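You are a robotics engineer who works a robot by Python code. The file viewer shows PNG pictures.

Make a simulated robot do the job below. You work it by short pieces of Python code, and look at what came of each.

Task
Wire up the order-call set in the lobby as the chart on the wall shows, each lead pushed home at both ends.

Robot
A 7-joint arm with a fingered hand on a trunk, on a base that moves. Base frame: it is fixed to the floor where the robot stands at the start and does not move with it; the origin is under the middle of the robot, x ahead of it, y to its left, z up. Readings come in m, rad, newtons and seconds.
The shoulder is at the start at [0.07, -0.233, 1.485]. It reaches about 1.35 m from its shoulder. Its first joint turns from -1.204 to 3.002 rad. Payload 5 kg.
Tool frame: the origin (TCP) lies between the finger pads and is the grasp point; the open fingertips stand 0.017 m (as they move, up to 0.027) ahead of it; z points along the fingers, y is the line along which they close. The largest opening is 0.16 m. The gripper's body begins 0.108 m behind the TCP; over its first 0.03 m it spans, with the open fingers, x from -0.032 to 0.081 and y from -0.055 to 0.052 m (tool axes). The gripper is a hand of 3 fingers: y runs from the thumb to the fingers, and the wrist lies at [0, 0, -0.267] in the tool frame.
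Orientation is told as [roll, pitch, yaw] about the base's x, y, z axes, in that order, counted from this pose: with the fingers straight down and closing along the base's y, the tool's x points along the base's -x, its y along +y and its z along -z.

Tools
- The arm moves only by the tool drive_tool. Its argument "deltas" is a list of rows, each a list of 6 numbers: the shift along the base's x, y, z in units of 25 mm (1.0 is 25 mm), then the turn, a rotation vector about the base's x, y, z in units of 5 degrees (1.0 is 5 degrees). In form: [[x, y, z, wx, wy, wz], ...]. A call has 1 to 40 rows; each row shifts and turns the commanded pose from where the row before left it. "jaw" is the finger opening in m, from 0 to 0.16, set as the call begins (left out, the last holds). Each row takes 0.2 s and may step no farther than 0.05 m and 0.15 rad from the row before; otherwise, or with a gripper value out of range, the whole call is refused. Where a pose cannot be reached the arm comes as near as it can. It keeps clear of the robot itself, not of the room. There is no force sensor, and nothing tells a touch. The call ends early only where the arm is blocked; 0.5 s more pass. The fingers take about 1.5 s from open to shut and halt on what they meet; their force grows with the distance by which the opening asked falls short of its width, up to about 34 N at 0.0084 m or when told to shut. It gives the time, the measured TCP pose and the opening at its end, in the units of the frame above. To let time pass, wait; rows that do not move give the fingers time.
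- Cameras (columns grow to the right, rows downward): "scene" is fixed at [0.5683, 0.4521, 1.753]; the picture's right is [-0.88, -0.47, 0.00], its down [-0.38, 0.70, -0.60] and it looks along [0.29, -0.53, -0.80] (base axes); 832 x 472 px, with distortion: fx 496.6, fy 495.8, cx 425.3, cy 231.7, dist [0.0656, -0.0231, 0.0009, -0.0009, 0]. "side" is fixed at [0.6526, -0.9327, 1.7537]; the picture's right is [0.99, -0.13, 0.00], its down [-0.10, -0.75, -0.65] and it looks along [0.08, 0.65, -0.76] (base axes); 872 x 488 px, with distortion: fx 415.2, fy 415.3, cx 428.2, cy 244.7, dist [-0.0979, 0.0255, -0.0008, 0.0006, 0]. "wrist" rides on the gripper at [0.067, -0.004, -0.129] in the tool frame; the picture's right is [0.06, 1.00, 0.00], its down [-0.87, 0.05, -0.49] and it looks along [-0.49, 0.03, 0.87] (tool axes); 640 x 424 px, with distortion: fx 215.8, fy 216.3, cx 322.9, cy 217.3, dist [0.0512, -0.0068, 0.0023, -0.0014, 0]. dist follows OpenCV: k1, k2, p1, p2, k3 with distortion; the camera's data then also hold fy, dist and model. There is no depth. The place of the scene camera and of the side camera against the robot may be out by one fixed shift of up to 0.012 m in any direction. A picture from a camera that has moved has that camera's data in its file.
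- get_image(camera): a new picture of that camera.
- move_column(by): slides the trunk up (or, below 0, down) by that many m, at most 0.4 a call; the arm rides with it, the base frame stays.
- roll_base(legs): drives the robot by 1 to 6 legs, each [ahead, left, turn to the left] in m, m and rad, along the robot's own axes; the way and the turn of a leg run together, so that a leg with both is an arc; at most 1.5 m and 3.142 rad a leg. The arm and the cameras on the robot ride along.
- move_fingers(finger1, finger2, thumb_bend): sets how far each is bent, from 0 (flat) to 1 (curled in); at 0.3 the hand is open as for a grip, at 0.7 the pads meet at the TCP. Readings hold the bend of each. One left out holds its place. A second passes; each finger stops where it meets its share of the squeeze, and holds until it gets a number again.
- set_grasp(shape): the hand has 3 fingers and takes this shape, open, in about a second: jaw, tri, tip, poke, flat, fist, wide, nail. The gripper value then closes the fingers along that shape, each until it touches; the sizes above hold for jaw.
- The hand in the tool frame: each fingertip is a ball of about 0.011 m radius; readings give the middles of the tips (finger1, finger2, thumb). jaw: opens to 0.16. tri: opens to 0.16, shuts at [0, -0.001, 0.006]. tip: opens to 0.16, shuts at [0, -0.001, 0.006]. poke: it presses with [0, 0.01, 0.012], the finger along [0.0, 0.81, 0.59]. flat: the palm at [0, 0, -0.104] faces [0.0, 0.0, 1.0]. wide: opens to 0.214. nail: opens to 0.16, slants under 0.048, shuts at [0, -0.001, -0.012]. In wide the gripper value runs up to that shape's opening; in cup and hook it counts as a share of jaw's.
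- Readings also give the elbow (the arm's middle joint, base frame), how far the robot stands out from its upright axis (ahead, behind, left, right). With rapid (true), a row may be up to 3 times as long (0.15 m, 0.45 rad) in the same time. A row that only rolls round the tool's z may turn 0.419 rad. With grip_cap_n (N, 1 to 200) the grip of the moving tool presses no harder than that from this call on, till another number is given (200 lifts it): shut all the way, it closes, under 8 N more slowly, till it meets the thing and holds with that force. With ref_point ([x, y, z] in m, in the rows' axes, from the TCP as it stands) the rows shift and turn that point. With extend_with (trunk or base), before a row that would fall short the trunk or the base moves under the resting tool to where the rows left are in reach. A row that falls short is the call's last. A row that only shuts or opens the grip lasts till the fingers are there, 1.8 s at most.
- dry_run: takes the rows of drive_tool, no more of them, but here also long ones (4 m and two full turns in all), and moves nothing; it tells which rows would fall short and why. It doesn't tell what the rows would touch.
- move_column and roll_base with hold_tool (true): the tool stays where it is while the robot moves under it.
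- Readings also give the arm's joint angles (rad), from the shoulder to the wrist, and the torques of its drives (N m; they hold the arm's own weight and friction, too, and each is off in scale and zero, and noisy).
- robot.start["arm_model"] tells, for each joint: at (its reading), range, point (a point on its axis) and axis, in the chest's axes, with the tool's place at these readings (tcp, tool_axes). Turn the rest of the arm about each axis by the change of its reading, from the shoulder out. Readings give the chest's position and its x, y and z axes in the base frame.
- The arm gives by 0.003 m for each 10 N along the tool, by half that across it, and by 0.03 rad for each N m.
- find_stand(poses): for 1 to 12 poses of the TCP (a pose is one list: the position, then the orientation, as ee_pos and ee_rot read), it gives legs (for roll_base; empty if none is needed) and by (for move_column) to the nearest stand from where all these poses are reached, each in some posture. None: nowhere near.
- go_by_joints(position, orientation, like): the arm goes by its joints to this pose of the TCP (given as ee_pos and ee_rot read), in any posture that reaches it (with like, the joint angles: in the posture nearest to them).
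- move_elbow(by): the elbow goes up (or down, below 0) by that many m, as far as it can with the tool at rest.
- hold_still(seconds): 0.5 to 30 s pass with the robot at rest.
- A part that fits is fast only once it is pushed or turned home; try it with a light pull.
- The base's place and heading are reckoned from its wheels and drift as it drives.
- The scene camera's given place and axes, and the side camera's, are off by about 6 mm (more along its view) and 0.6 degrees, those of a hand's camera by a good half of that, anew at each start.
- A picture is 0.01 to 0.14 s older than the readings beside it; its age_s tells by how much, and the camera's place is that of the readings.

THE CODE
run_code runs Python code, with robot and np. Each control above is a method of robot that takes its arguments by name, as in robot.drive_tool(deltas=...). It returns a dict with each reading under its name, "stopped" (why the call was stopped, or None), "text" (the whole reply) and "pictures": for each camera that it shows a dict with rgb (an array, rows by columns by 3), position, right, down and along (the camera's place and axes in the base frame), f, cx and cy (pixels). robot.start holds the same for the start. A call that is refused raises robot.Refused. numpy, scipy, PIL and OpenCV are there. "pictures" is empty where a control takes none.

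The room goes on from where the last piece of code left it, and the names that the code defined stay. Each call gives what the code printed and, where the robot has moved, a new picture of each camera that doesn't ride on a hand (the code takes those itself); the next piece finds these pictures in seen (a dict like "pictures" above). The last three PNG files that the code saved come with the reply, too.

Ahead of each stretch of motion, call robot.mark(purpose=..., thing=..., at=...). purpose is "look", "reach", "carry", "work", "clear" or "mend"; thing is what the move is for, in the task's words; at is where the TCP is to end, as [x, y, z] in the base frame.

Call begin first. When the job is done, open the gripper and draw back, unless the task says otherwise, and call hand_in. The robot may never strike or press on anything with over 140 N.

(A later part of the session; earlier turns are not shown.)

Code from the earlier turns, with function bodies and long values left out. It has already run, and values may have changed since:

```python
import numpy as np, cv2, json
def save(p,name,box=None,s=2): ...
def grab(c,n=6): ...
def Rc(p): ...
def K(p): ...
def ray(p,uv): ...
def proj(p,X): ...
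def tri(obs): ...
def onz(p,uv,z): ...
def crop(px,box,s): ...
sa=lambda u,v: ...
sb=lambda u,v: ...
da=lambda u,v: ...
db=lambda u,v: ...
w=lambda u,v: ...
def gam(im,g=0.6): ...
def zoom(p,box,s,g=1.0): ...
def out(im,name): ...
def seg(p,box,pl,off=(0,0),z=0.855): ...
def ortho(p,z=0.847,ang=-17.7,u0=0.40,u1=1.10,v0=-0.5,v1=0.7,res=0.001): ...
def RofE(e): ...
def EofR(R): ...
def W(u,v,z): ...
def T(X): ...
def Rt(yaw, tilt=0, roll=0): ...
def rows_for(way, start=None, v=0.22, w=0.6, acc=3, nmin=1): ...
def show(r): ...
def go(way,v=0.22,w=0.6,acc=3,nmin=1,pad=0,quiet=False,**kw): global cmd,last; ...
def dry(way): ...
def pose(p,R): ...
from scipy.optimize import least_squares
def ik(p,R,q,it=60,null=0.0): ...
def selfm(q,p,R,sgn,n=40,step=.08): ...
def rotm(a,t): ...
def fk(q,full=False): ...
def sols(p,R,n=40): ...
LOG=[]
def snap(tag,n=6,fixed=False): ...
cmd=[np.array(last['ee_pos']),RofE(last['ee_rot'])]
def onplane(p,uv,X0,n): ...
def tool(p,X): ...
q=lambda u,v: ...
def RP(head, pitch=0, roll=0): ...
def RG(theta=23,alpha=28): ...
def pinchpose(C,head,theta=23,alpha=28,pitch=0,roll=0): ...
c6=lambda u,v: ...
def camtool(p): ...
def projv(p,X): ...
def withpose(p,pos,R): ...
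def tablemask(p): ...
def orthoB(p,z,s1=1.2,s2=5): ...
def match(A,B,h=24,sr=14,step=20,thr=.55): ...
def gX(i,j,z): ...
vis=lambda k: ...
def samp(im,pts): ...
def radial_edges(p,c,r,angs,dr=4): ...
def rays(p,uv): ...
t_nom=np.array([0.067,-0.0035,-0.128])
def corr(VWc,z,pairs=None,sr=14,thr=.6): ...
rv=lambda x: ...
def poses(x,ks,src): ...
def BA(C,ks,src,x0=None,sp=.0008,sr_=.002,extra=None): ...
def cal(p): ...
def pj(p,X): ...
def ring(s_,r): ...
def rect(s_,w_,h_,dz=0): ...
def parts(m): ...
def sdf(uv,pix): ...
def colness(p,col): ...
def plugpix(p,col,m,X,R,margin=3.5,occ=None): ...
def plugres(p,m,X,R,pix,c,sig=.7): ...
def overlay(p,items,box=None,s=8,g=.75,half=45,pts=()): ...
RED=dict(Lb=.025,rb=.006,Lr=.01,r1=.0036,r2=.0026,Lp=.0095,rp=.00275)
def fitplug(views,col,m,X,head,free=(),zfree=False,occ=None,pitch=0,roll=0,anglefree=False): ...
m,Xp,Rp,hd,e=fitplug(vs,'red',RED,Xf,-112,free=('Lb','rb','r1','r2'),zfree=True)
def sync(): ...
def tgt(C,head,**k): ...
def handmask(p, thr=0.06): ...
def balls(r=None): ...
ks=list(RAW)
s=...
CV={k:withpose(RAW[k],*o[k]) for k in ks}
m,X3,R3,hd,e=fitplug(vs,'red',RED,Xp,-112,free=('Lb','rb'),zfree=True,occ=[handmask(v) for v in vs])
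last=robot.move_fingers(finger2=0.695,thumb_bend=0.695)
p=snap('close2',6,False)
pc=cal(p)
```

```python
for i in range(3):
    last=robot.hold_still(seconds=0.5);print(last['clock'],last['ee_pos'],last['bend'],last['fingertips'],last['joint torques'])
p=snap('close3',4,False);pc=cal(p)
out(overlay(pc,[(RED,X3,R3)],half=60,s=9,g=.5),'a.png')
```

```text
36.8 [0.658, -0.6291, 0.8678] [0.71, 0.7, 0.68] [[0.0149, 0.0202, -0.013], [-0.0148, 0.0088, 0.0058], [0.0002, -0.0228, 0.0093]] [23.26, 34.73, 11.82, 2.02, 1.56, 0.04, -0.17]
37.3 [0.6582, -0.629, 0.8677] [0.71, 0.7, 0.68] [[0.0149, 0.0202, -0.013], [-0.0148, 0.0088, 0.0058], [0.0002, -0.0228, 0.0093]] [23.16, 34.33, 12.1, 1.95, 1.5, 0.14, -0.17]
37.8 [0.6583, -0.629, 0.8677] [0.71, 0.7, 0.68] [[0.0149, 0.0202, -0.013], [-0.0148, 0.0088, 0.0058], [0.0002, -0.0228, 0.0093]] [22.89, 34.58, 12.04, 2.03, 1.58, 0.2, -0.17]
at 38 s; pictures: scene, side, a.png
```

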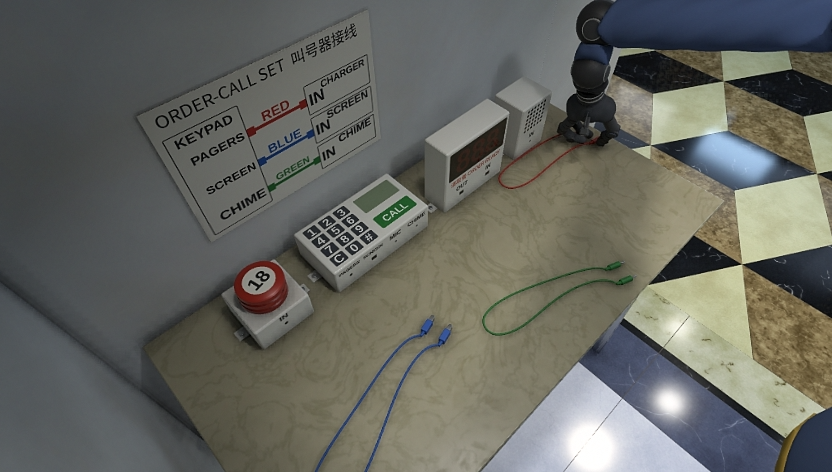

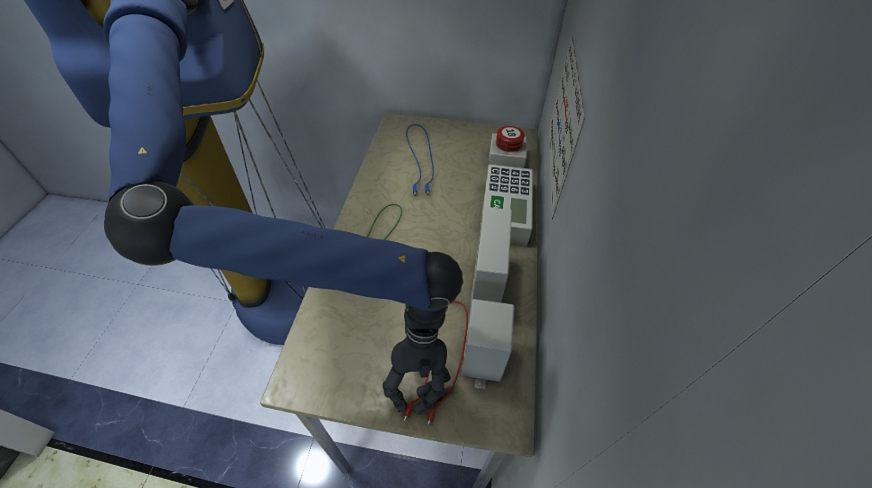

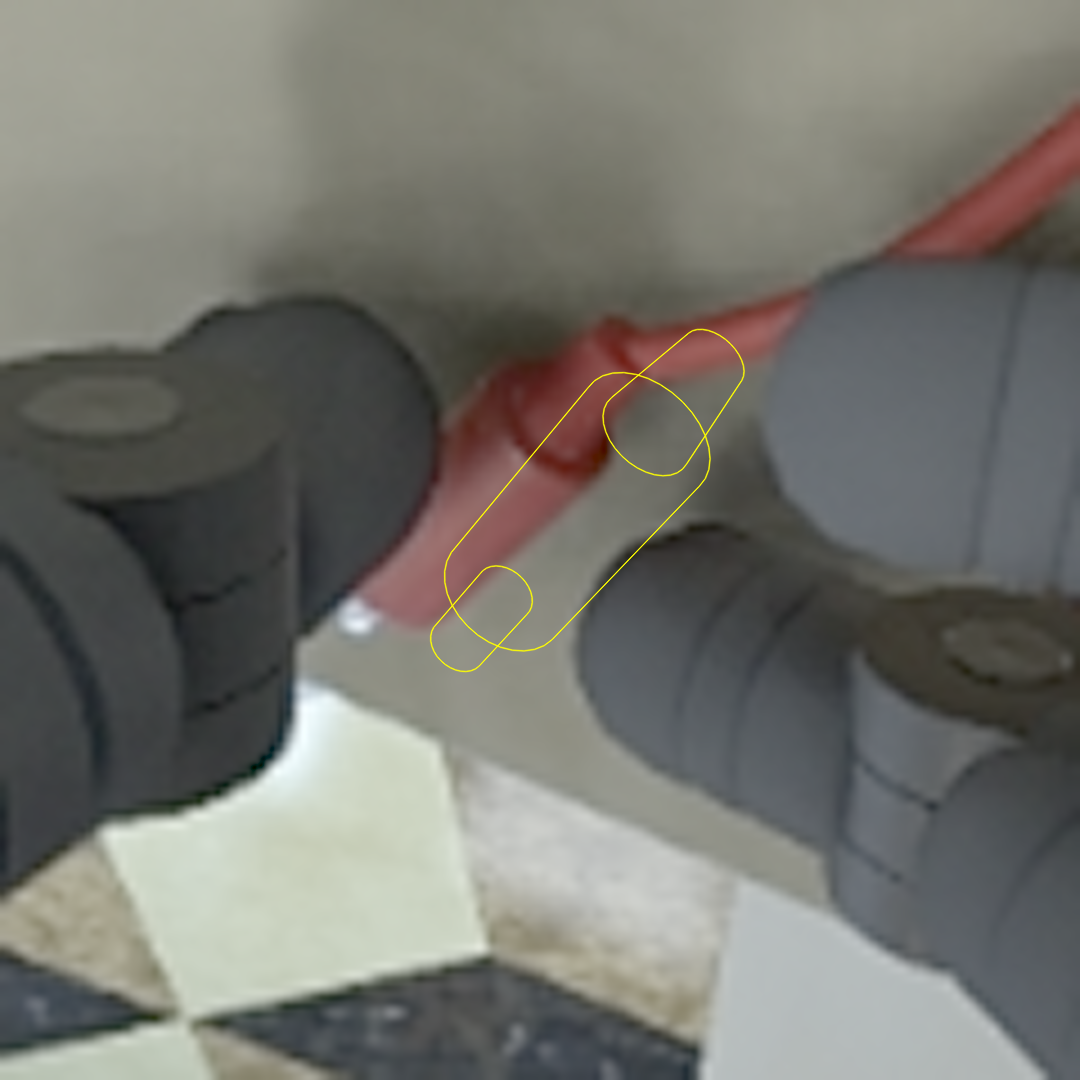

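```python
print('ball bottoms',balls()[:,2]-[.0106,.0106,.0119])
last=robot.move_fingers(finger2=0.655,thumb_bend=0.625);show(last)
go([(cmd[0]+[0,0,.003]-Rp[:,1]*.002,cmd[1])],acc=1,pad=1)
print('ball bottoms',balls()[:,2]-[.0106,.0106,.0119])
p=snap('open3',4,False);pc=cal(p)
m,X4,R4,hd,e=fitplug([pc],'red',RED,X3-R3[:,1]*.008,-116,occ=[handmask(pc)])
print(X4,hd,e,'balls in plug frame',(balls()-X4)@R4*1000)
out(overlay(pc,[(RED,X4,R4)],half=60,s=9,g=.5),'a.png')
```

```text
ball bottoms [0.8604 0.8549 0.8514]
t 39.1 stop None pos [ 0.6584 -0.6279  0.8679] uvz [ 0.8181 -0.398   0.8679] rot [-10.66 -19.19 -82.79] 
  err mm(uvz) [-3.5  1.5  4.7] deg [ 0.06 -0.24 -0.26] gap 0.0473 bend [0.71, 0.64, 0.62] 
  tips [[0.0149, 0.0202, -0.013], [-0.0155, 0.0217, 0.007], [-0.0001, -0.0365, 0.009]] 
  q [0.478, 1.316, -0.768, 1.365, -1.386, -0.534, 1.438] tau [20.72, 37.04, 11.13, 1.05, 0.51, -0.24, -0.26]
t 40.0 stop None pos [ 0.6582 -0.6272  0.8666] uvz [ 0.8177 -0.3974  0.8666] rot [-10.83 -19.14 -82.62] 
  err mm(uvz) [-1.9  1.9  0.4] deg [ 0.09 -0.07 -0.15] gap 0.0472 bend [0.71, 0.65, 0.62] 
  tips [[0.0149, 0.0202, -0.013], [-0.0159, 0.0208, 0.0053], [-0.0001, -0.0365, 0.009]] 
  q [0.473, 1.319, -0.768, 1.372, -1.386, -0.529, 1.442] tau [24.18, 40.98, 12.91, 0.97, -0.51, -0.72, -0.28]
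ball bottoms [0.8596 0.8526 0.8529]
[ 0.6414 -0.6541  0.8552] [-117.1875    0.0039   -0.0073] 0.5998987608618974 balls in plug frame [[-58.2767  11.3225  14.9666]
 [-27.8172  28.8509   7.9764]
 [ -9.7081 -27.8614   9.5254]]
at 40 s; pictures: scene, side, a.png
```

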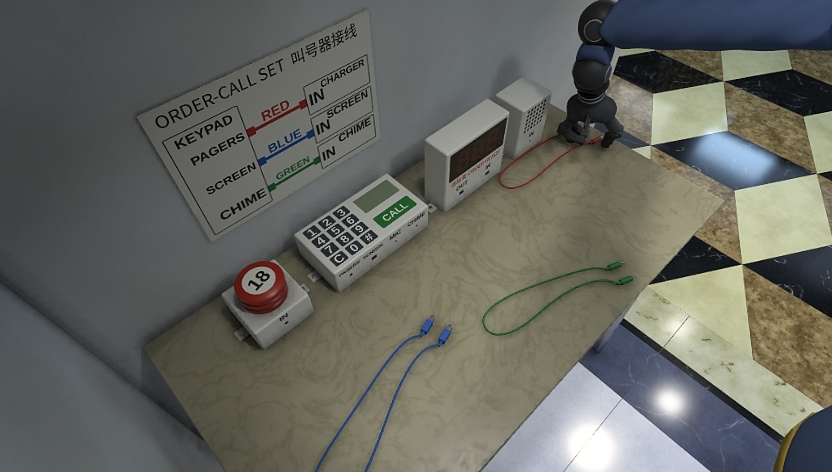

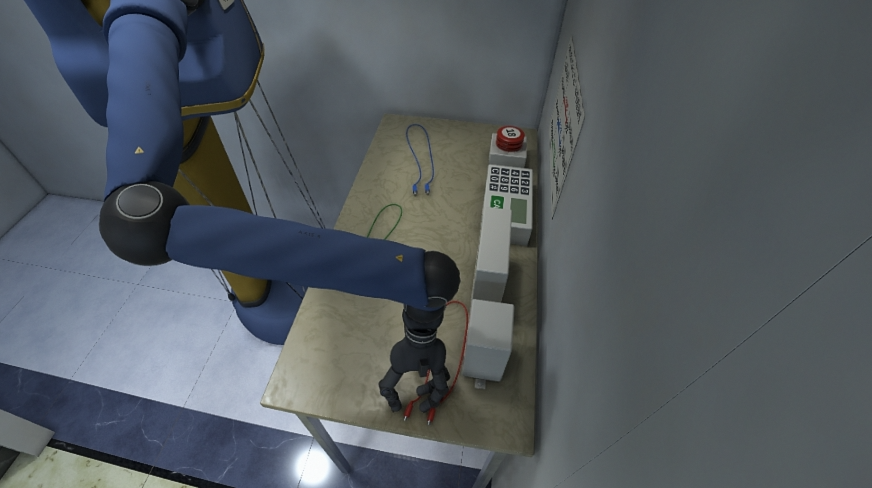

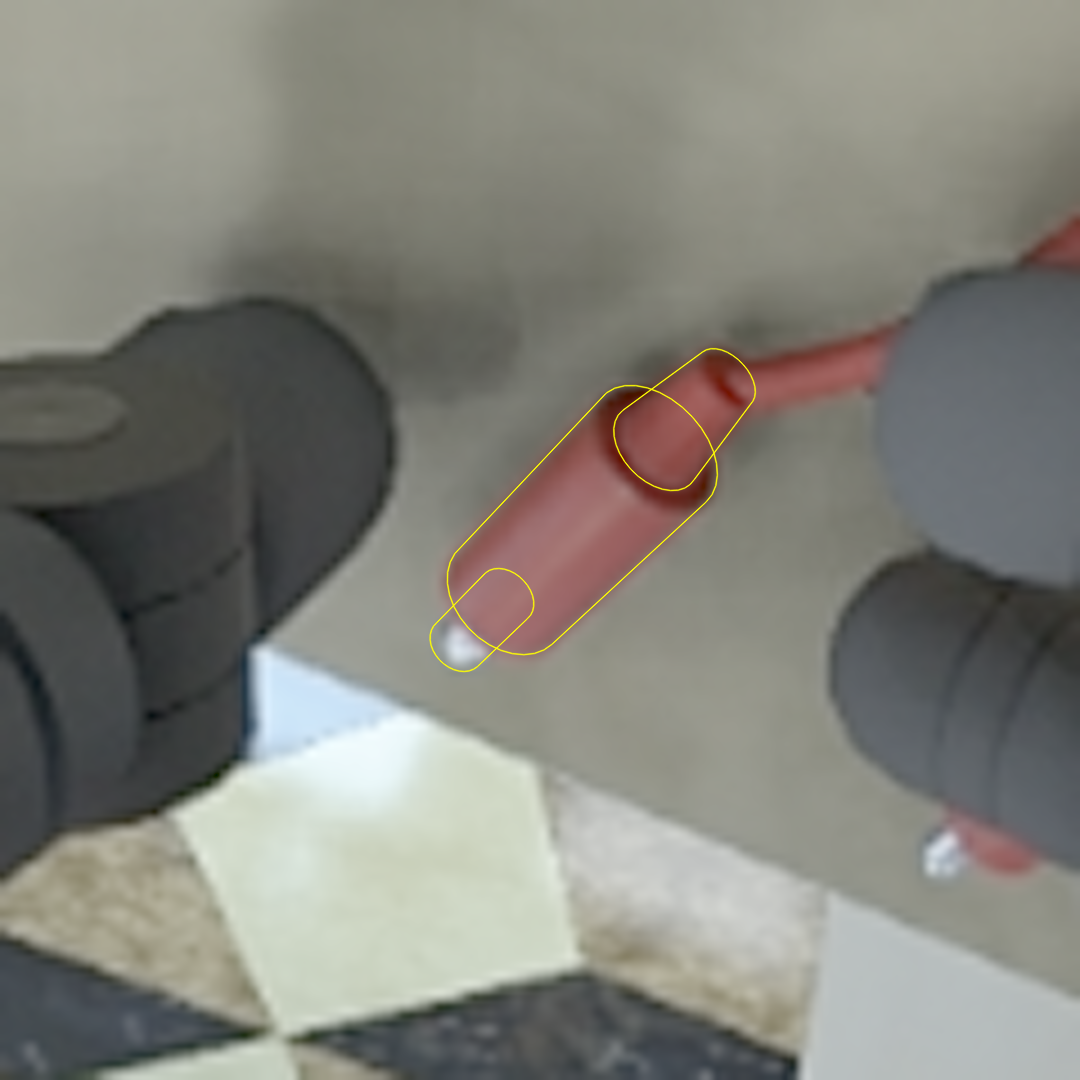

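```python
XB=s.x.copy();o,TCAM,RCAM=poses(XB,ks,'ee');ZM=.847+XB[6]
REF={k:orthoB(CV[k],ZM) for k in ['scene','side','afterbase','hover1']}
def locate(p,refs=None,sp=.0015,sr_=.003,verbose=True):
    e,R=p['ee'],p['R'];x=np.zeros(6)
    for it in range(2):
        Rr=rv(x[3:])@R;pc=withpose(p,e+x[:3]+Rr@TCAM,Rr@RCAM);ob=orthoB(pc,ZM);Xs=[];D=[]
        for k,rf in (refs or REF).items():
            m=match(rf,ob,h=18,sr=6 if it==0 else 3,step=12,thr=.6)
            if len(m): Xs.append(gX(m[:,0],m[:,1],ZM));D.append(rays(pc,pj(pc,gX(m[:,2],m[:,3],ZM))))
        if not Xs: print('no matches');return pc,np.zeros(6)
        Xs=np.vstack(Xs);D=np.vstack(D)
        def f(x):
            Rr=rv(x[3:])@R;c=e+x[:3]+Rr@TCAM;dd=D@(Rr@RCAM).T
            X=c+dd*((ZM-c[2])/dd[:,2])[:,None]
            return np.r_[((X-Xs)[:,:2]/.001).ravel(),x[:3]/sp,x[3:]/sr_]
        r=least_squares(f,x,loss='soft_l1',f_scale=.5,x_scale=.001);x=r.x
    Rr=rv(x[3:])@R;pc=withpose(p,e+x[:3]+Rr@TCAM,Rr@RCAM);pc['ee']=e+x[:3];pc['R']=Rr
    if verbose: print(p['tag'],len(Xs),'corr',(x*1000).round(1),'sg',(1000*np.sqrt(np.diag(np.linalg.inv(r.jac.T@r.jac)))).round(1),'rms',np.sqrt(np.median(r.fun**2)).round(2),'true-cmd',(1000*(pc['ee']-p['cmd'][0])).round(1))
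    return pc,x
for l in LOG:
    if l['tag'] in('hover1c','pre1','open2','pre2','down1','close1','close3','open3'):
        pc,x=locate(l);print('     camgiven-based ee - true',(1000*(l['position']-l['R']@t_nom-pc['ee'])).round(1),'bottoms',((pc['ee']+l['tips']@pc['R'].T)[:,2]-[.0106,.0106,.0119]-ZM).round(4))
```

```text
hover1c 966 corr [-0.3  0.6  0.3  3.1 -1.4 -1.1] sg [0.1 0.1 0.1 1.4 0.5 0.2] rms 0.13 true-cmd [-1.   2.3  2.7]
     camgiven-based ee - true [-0.2 -0.4 -0.8] bottoms [0.0991 0.0745 0.0742]
pre1 239 corr [-0.2 -0.4  0.6 -0.2 -0.5  0.5] sg [0.1 0.2 0.1 2.4 0.8 0.8] rms 0.24 true-cmd [-2.   2.4  3.1]
     camgiven-based ee - true [ 0.3  0.6 -1.5] bottoms [0.0545 0.0536 0.0515]
open2 195 corr [ 0.4 -0.5 -0.3  0.7 -0.6 -0.1] sg [0.2 0.2 0.1 2.8 1.  0.7] rms 0.26 true-cmd [-2.   2.5  2.2]
     camgiven-based ee - true [ 0.6  0.4 -0. ] bottoms [0.0393 0.05   0.0763]
pre2 191 corr [-1.1 -0.3  1.1  0.8  1.2 -0.3] sg [0.2 0.1 0.1 2.8 0.9 0.8] rms 0.21 true-cmd [-2.1  2.7  3.5]
     camgiven-based ee - true [ 0.3  0.6 -0. ] bottoms [0.029 0.024 0.028]
down1 126 corr [ 0.3 -0.3 -0.1 -0.9  1.2 -2. ] sg [0.2 0.1 0.2 3.  1.3 1.2] rms 0.19 true-cmd [-1.1  2.9  7.6]
     camgiven-based ee - true [-0.3  2.1 -0.2] bottoms [0.01   0.0022 0.0048]
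close1 137 corr [ 0.2 -1.   1.9 -1.6  1.6 -4.2] sg [0.2 0.1 0.1 3.6 1.3 1.2] rms 0.2 true-cmd [-0.7  2.6  5.4]
     camgiven-based ee - true [-0.3  1.3 -2. ] bottoms [0.0102 0.0052 0.0043]
close3 129 corr [-0.4  0.4  1.4 -2.5 -0.2 -2. ] sg [0.2 0.2 0.1 4.1 1.3 1.1] rms 0.22 true-cmd [-3.3  1.8  5.9]
     camgiven-based ee - true [ 0.8  2.1 -1.1] bottoms [0.0105 0.0051 0.0016]
open3 127 corr [-0.1  0.4  1.9 -0.2  0.3 -1.6] sg [0.3 0.1 0.1 2.6 1.2 1.2] rms 0.23 true-cmd [-1.3  2.8  2.3]
     camgiven-based ee - true [ 0.1  1.3 -0.3] bottoms [0.0102 0.0032 0.0035]
at 40 s; pictures: none, as the robot has not moved
```

```python
ZT=ZM-0.0003
pc,x=locate(p)
m,X4,R4,hd,e=fitplug([pc],'red',RED,X4,-117,occ=[handmask(pc)],zfree=False);print(X4,hd,e)
OFF=np.array([-0.0015,0.0027,0.0025])
Ct=np.array([-0.0075,-0.000,0.0048])
Cp=X4-R4[:,0]*.0195;Cp[2]=ZM+.0113+.0035
robot.mark(purpose='reach',thing='red lead, first plug',at=[float(a) for a in pinchpose(Cp,hd[0],22,26.5)[0]])
t_=tgt(Cp,hd[0],theta=22,alpha=26.5);print('move',(t_[0]-cmd[0])*1000)
go([t_],v=.02,acc=2,grip_cap_n=6)
last=robot.move_fingers(finger2=0.675,thumb_bend=0.67);show(last)
p=snap('pre4',4,False);pc,x=locate(p)
def bl(pc): return pc['ee']+pc['tips']@pc['R'].T
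print('bottoms',bl(pc)[:,2]-[.0106,.0106,.0119]-ZM)
m,X4,R4,hd,e=fitplug([pc],'red',RED,X4,hd[0],occ=[handmask(pc)])
print(X4,hd,e,'balls in plug frame',(bl(pc)-X4)@R4*1000)
out(overlay(pc,[(RED,X4,R4)],half=60,s=9,g=.5),'a.png')
```

```text
open3 127 corr [-0.1  0.4  1.9 -0.2  0.3 -1.6] sg [0.3 0.1 0.1 2.6 1.2 1.2] rms 0.23 true-cmd [-1.3  2.8  2.3]
[ 0.6413 -0.6542  0.8567] [-117.3034    0.0134   -0.0048] 0.5929485893646153
move [-6.9752 -1.2855 -0.6818]
t 41.1 stop None pos [ 0.6515 -0.627   0.8681] uvz [ 0.8113 -0.3992  0.8681] rot [-10.14 -19.37 -89.15] 
  err mm(uvz) [-2.1  3.4  2.6] deg [ 0.22 -0.07 -0.09] gap 0.0396 bend [0.71, 0.65, 0.62] 
  tips [[0.0149, 0.0202, -0.013], [-0.0154, 0.0215, 0.0066], [-0.0002, -0.0288, 0.0057]] 
  q [0.475, 1.312, -0.757, 1.353, -1.419, -0.524, 1.548] tau [24.0, 40.8, 12.65, 0.93, -0.61, -0.79, -0.31]
t 42.2 stop None pos [ 0.6515 -0.627   0.868 ] uvz [ 0.8113 -0.3992  0.868 ] rot [-10.26 -19.31 -89.09] 
  err mm(uvz) [-2.1  3.4  2.5] deg [ 0.28  0.04 -0.07] gap 0.0298 bend [0.71, 0.67, 0.66] 
  tips [[0.0149, 0.0202, -0.013], [-0.0149, 0.0166, 0.0062], [0.0003, -0.0176, 0.005]] 
  q [0.476, 1.312, -0.759, 1.353, -1.419, -0.524, 1.546] tau [23.45, 41.39, 12.95, 1.39, -0.51, -0.78, -0.25]
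pre4 199 corr [-0.3 -0.9  0.6 -6.5 -0.3 -0.4] sg [0.2 0.1 0.1 2.8 1.  0.8] rms 0.17 true-cmd [-1.2  3.   3. ]
bottoms [0.0103 0.0032 0.0036]
[ 0.6411 -0.6535  0.8571] [-118.037     0.0243   -0.0043] 0.7866479824352837 balls in plug frame [[-53.039    8.0228  15.1822]
 [-19.736   18.4726   8.0163]
 [-18.2348 -18.9028   9.7339]]
at 42 s; pictures: scene, side, a.png
```

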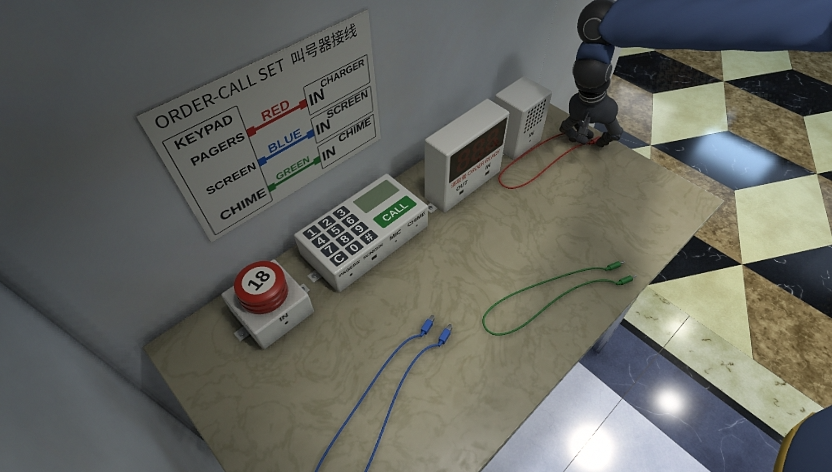

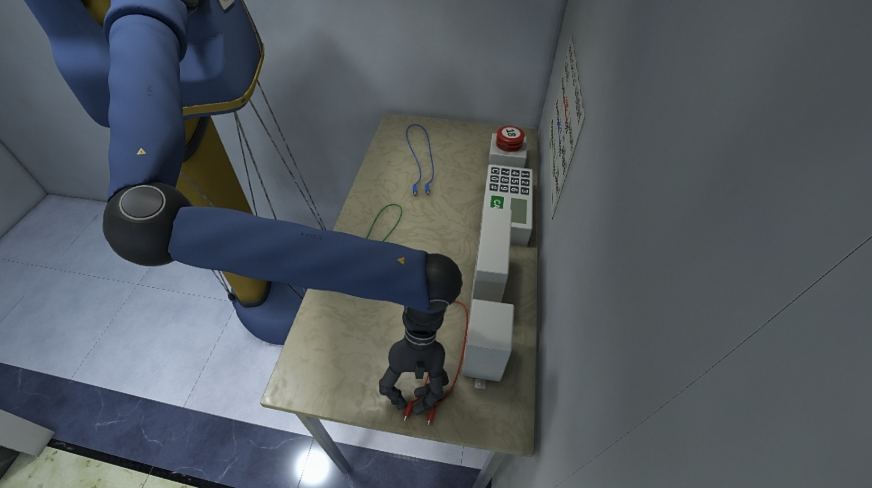

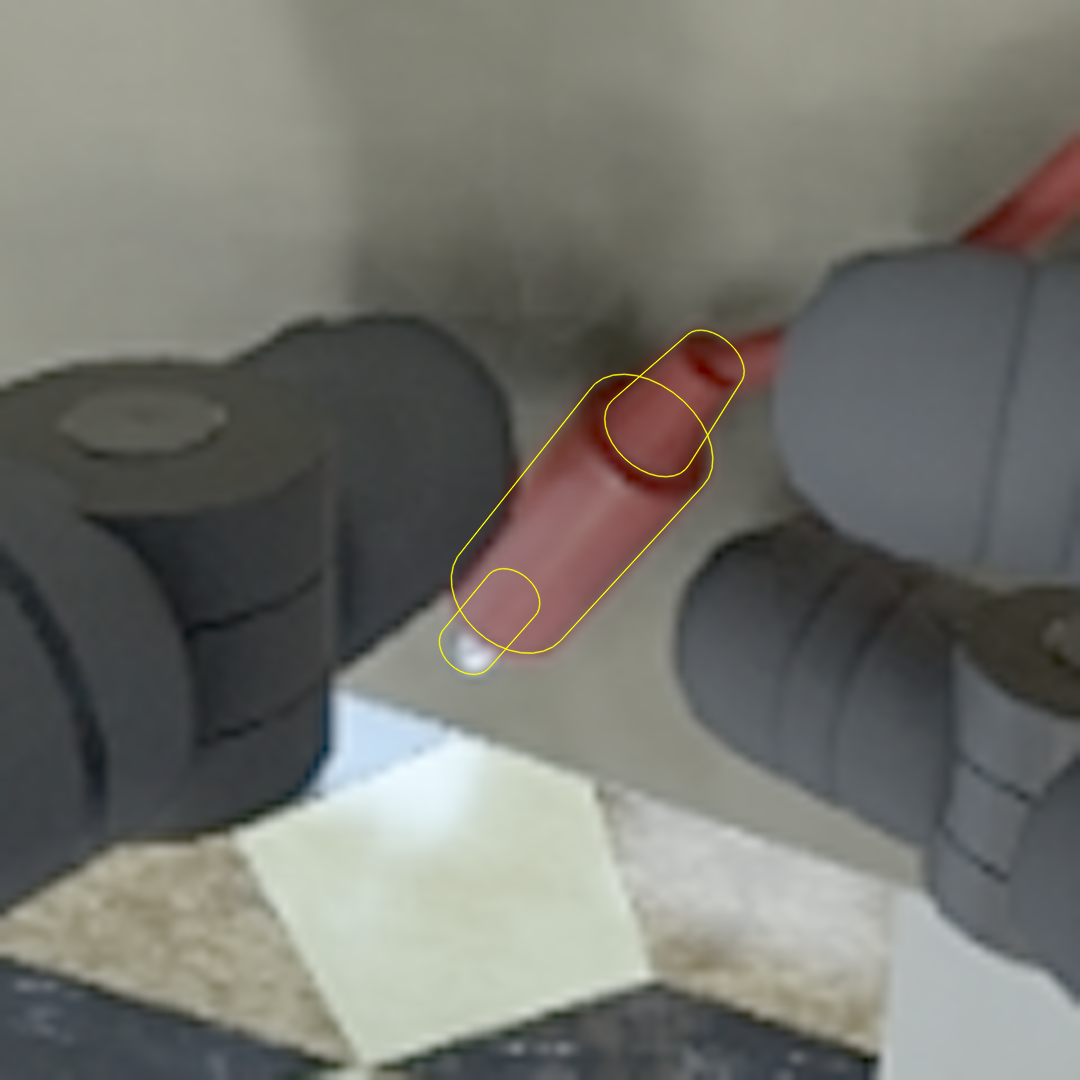

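```python
go([(cmd[0]+[0,0,-.0014],cmd[1])],acc=1)
last=robot.move_fingers(finger2=0.705,thumb_bend=0.705);show(last)
p=snap('close4',3,False);pc,x=locate(p)
print('bottoms',bl(pc)[:,2]-[.0106,.0106,.0119]-ZM)
print('balls in plug frame',(bl(pc)-X4)@R4*1000)
out(overlay(pc,[(RED,X4,R4)],half=60,s=9,g=.5),'a.png')
```

```text
t 42.6 stop None pos [ 0.6518 -0.6289  0.8674] uvz [ 0.8122 -0.401   0.8674] rot [-10.26 -19.31 -89.09] 
  err mm(uvz) [-1.2  1.7  3.3] deg [ 0.28  0.04 -0.07] gap 0.0298 bend [0.71, 0.67, 0.66] 
  tips [[0.0149, 0.0202, -0.013], [-0.0149, 0.0166, 0.0062], [0.0003, -0.0176, 0.005]] 
  q [0.475, 1.312, -0.759, 1.351, -1.415, -0.524, 1.545] tau [23.15, 41.34, 12.75, 1.4, -0.54, -0.65, -0.21]
t 43.9 stop None pos [ 0.6503 -0.6279  0.8675] uvz [ 0.8104 -0.4005  0.8675] rot [-10.31 -19.42 -89.09] 
  err mm(uvz) [-2.9  2.2  3.4] deg [ 0.16  0.09 -0.09] gap 0.0229 bend [0.71, 0.69, 0.71] 
  tips [[0.0149, 0.0202, -0.013], [-0.0151, 0.0121, 0.0065], [0.0002, -0.0098, 0.0035]] 
  q [0.478, 1.309, -0.759, 1.347, -1.421, -0.525, 1.543] tau [22.6, 39.18, 12.41, 1.62, 0.27, -0.38, -0.22]
close4 207 corr [ 0.5 -0.6  0.9 -4.5  0.7  0.2] sg [0.2 0.1 0.1 2.9 1.  0.8] rms 0.18 true-cmd [-1.6  2.4  4.2]
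bottoms [0.0101 0.0035 0.0035]
balls in plug frame [[-52.3446   8.0272  14.9505]
 [-16.8537  14.562    8.3508]
 [-21.3136 -11.915    9.6846]]
at 44 s; pictures: scene, side, a.png
```

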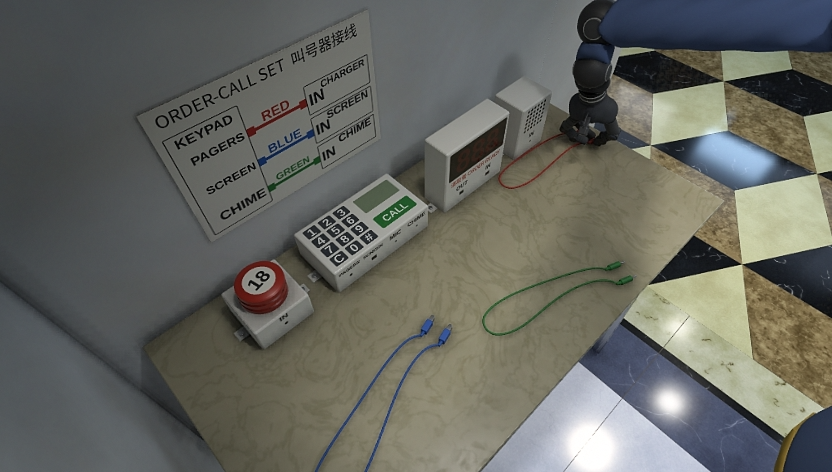

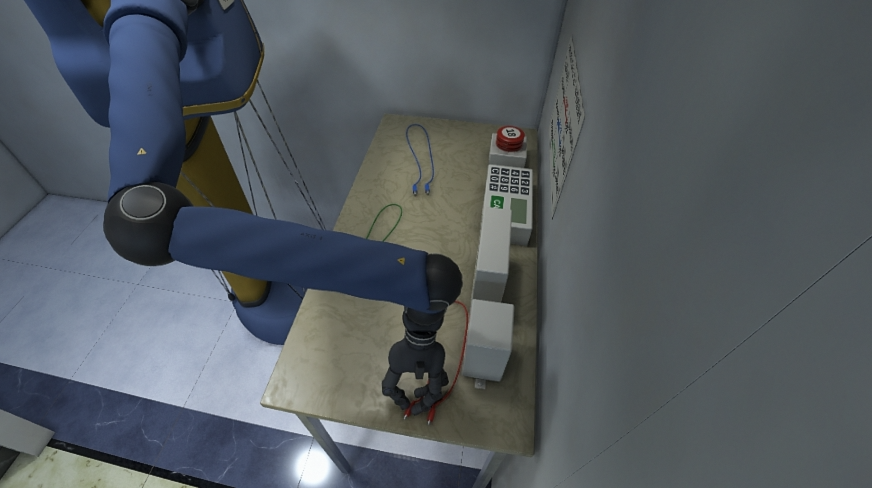

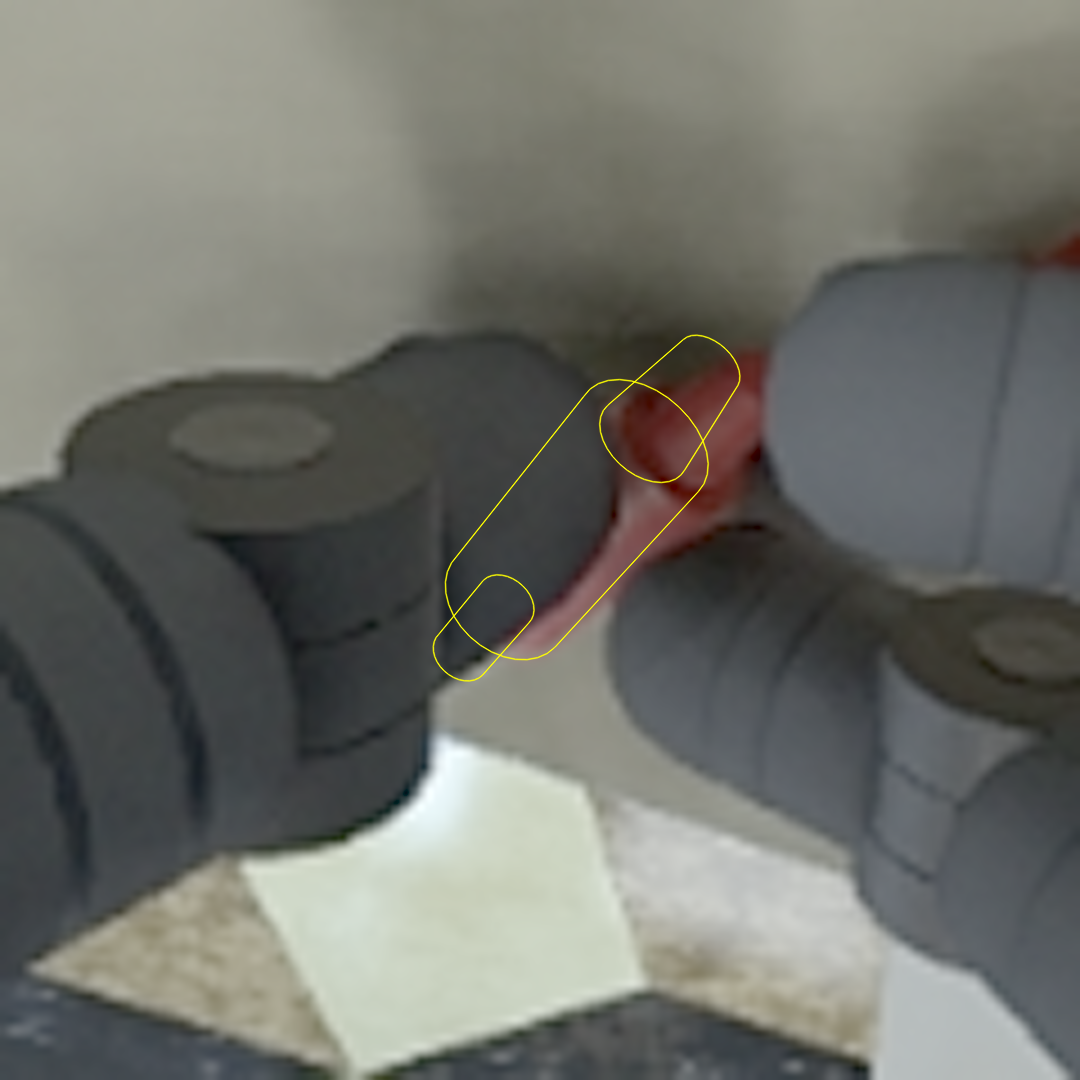

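```python
robot.mark(purpose='carry',thing='red lead, first plug',at=[0.636,-0.615,0.878])
go([(cmd[0]+[0,0,.006],cmd[1]),(cmd[0]+W(-.016,.006,.010),cmd[1])],v=.02,acc=2)
p=snap('lift1',3,False);pc,x=locate(p)
out(zoom(p,(250,150,390,270),8,.5),'a.png')
out(zoom(grab('side'),(360,360,460,440),12,.5),'b.png')
```

```text
t 46.0 stop None pos [ 0.6365 -0.6179  0.8769] uvz [ 0.7942 -0.3951  0.8769] rot [-10.14 -19.48 -89.09] 
  err mm(uvz) [-3.1  1.6  2.8] deg [ 0.11 -0.07 -0.03] gap 0.0252 bend [0.71, 0.7, 0.7] 
  tips [[0.0149, 0.0202, -0.013], [-0.0149, 0.011, 0.0069], [0.0002, -0.0138, 0.0054]] 
  q [0.449, 1.346, -0.756, 1.419, -1.421, -0.506, 1.593] tau [22.68, 40.93, 13.15, 0.86, -0.67, -0.64, -0.3]
lift1 247 corr [ 0.7 -0.3  0.8 -2.8  0.7 -0.7] sg [0.2 0.1 0.1 2.6 0.9 0.7] rms 0.16 true-cmd [-1.8  2.1  3.6]
at 46 s; pictures: scene, side, a.png, b.png
```

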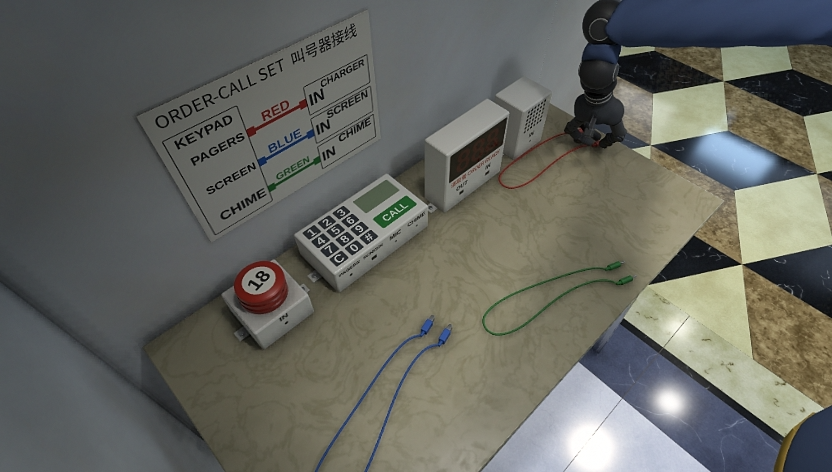

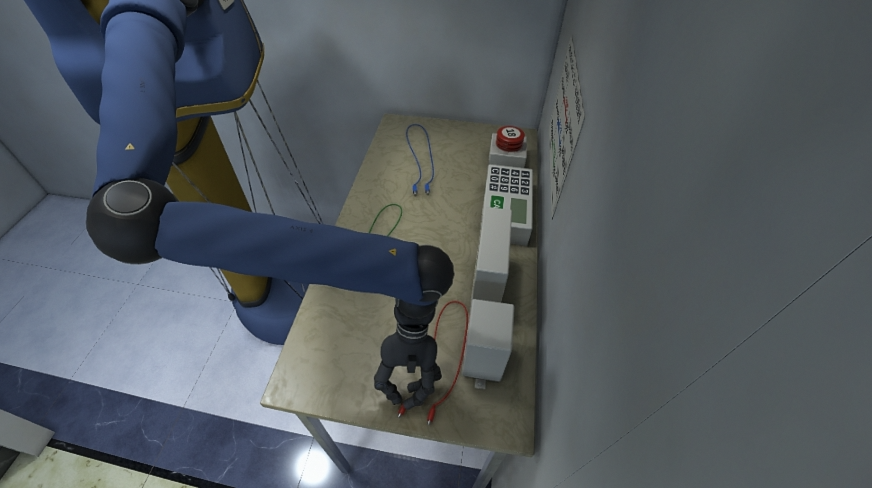

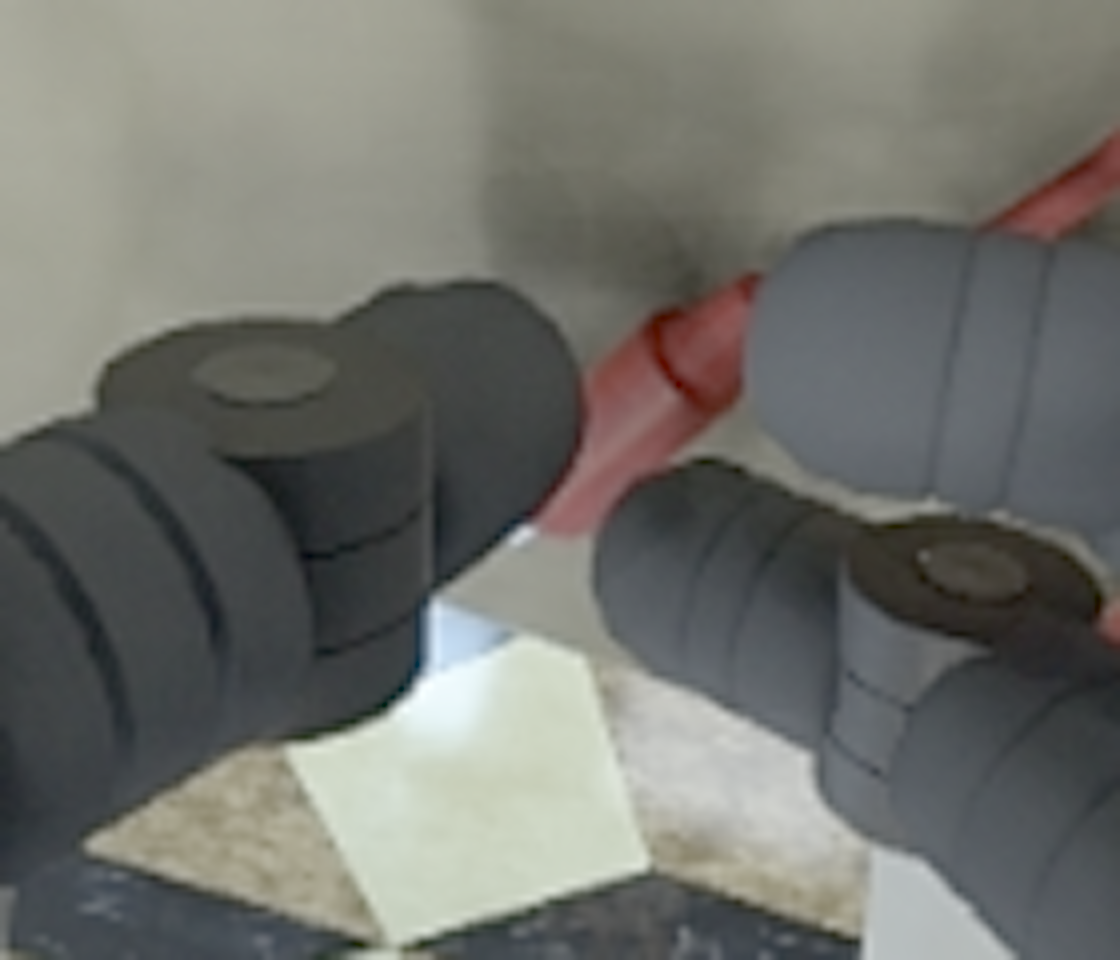

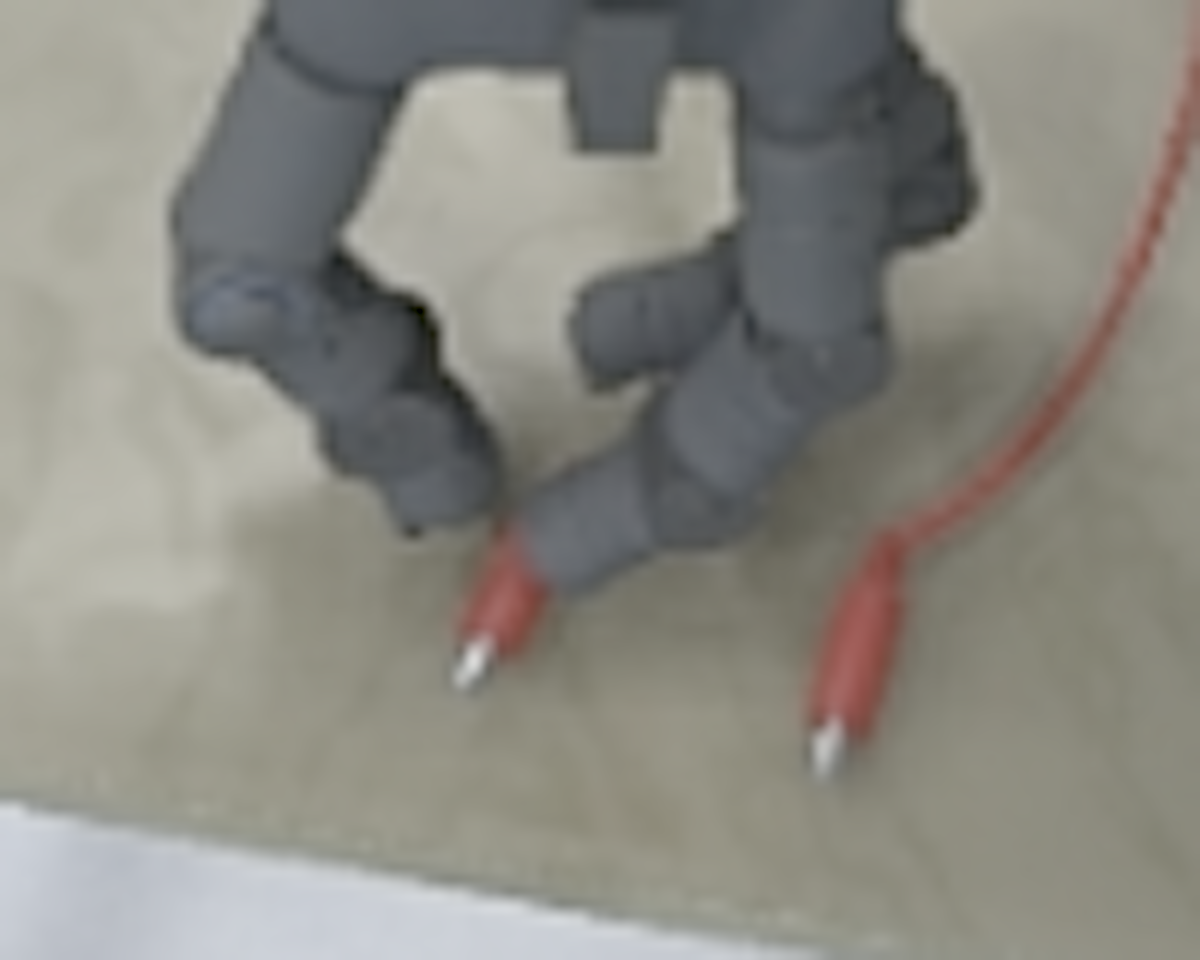

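```python
def calfix(c,n=6):
    g=grab(c,n);return withpose(g,CV[c]['position'],Rc(CV[c]))
sdc=calfix('side')
X0=X4+W(-.014,.004,0)
occs=handmask(sdc)
m,X5,R5,hd,e=fitplug([pc,sdc],'red',RED,X0,-125,occ=[handmask(pc),np.zeros_like(occs)|cv2.erode(occs.astype(np.uint8),np.ones((3,3)))>0],zfree=True,anglefree=True)
print(X5,hd,e,'balls in plug frame',(bl(pc)-X5)@R5*1000)
out(np.hstack([overlay(pc,[(RED,X5,R5)],half=40,s=8,g=.5),overlay(sdc,[(RED,X5,R5)],half=20,s=16,g=.5)]),'a.png')
```

```text
[ 0.6295 -0.6462  0.8572] [-124.7463    0.9199   -1.1644] 0.7408224939566486 balls in plug frame [[-53.9074  -2.0573  25.0603]
 [-18.9783   7.7359  17.7982]
 [-18.0693 -21.3234  17.6376]]
at 46 s; pictures: a.png
```

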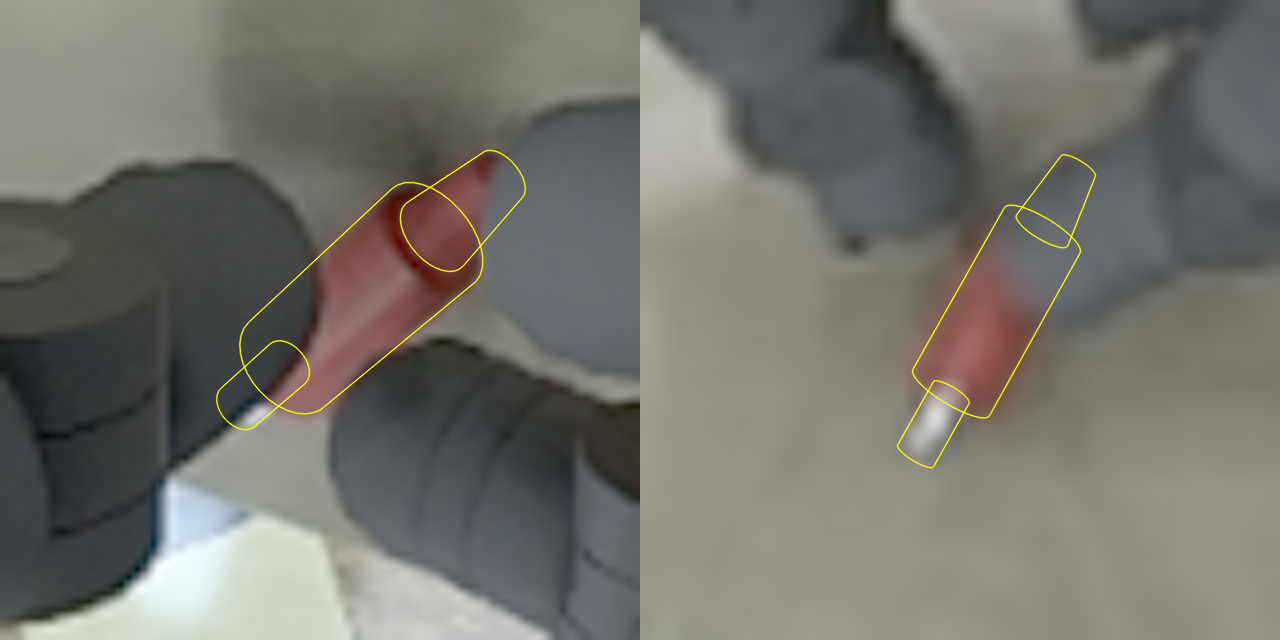

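```python
def nailpose(X,R,s_t,h,tilt=0,dy=0,dyaw=0):
    head=np.degrees(np.arctan2(R[1,0],R[0,0]))
    P_=X-R[:,0]*s_t+R[:,1]*dy;P_=np.array([P_[0],P_[1],ZM+h])
    return (P_-OFF,Rt(head+dyaw,tilt))
X5[2]=ZM+.0057;R5=RP(hd[0])
robot.mark(purpose='mend',thing='red lead, first plug',at=[float(a) for a in nailpose(X5,R5,.0225,.003)[0]+OFF])
go([nailpose(X5,R5,.0225,.022)],v=.03,w=.45,jaw=0.023,grip_cap_n=5)
p=snap('nail1',4,False);pc,x=locate(p)
m,X6,R6,hd,e=fitplug([pc],'red',RED,X5,hd[0],occ=[handmask(pc)])
print(X6,hd,e,'balls in plug frame',(bl(pc)-X6)@R6*1000)
out(overlay(pc,[(RED,X6,R6)],half=70,s=8,g=.5),'a.png')
```

```text
t 48.3 stop None pos [ 0.642  -0.6283  0.8729] uvz [ 0.8026 -0.4034  0.8729] rot [  -0.23    0.17 -125.02] 
  err mm(uvz) [-2.4  1.5  2.1] deg [ 0.27  0.09 -0.27] gap 0.0225 bend [0.7, 0.7, 0.55] 
  tips [[0.015, 0.0218, -0.0112], [-0.015, 0.0211, -0.0118], [0.0001, -0.0234, -0.0135]] 
  q [0.271, 1.438, -0.635, 1.316, -1.187, -0.037, 1.976] tau [18.37, 48.18, 12.82, -0.59, 0.08, -0.13, -0.26]
nail1 432 corr [0.6 0.4 1.6 0.3 0.5 0.8] sg [0.1 0.1 0.1 1.6 0.5 0.4] rms 0.2 true-cmd [-1.2  2.6  3.7]
[ 0.6303 -0.6468  0.8573] [-124.0061    0.0118   -0.0018] 0.30752777615066523 balls in plug frame [[-37.2387  21.7132  28.3612]
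 [ -7.253   20.5084  28.8694]
 [-23.0977 -23.7217  30.8183]]
at 48 s; pictures: scene, side, a.png
```

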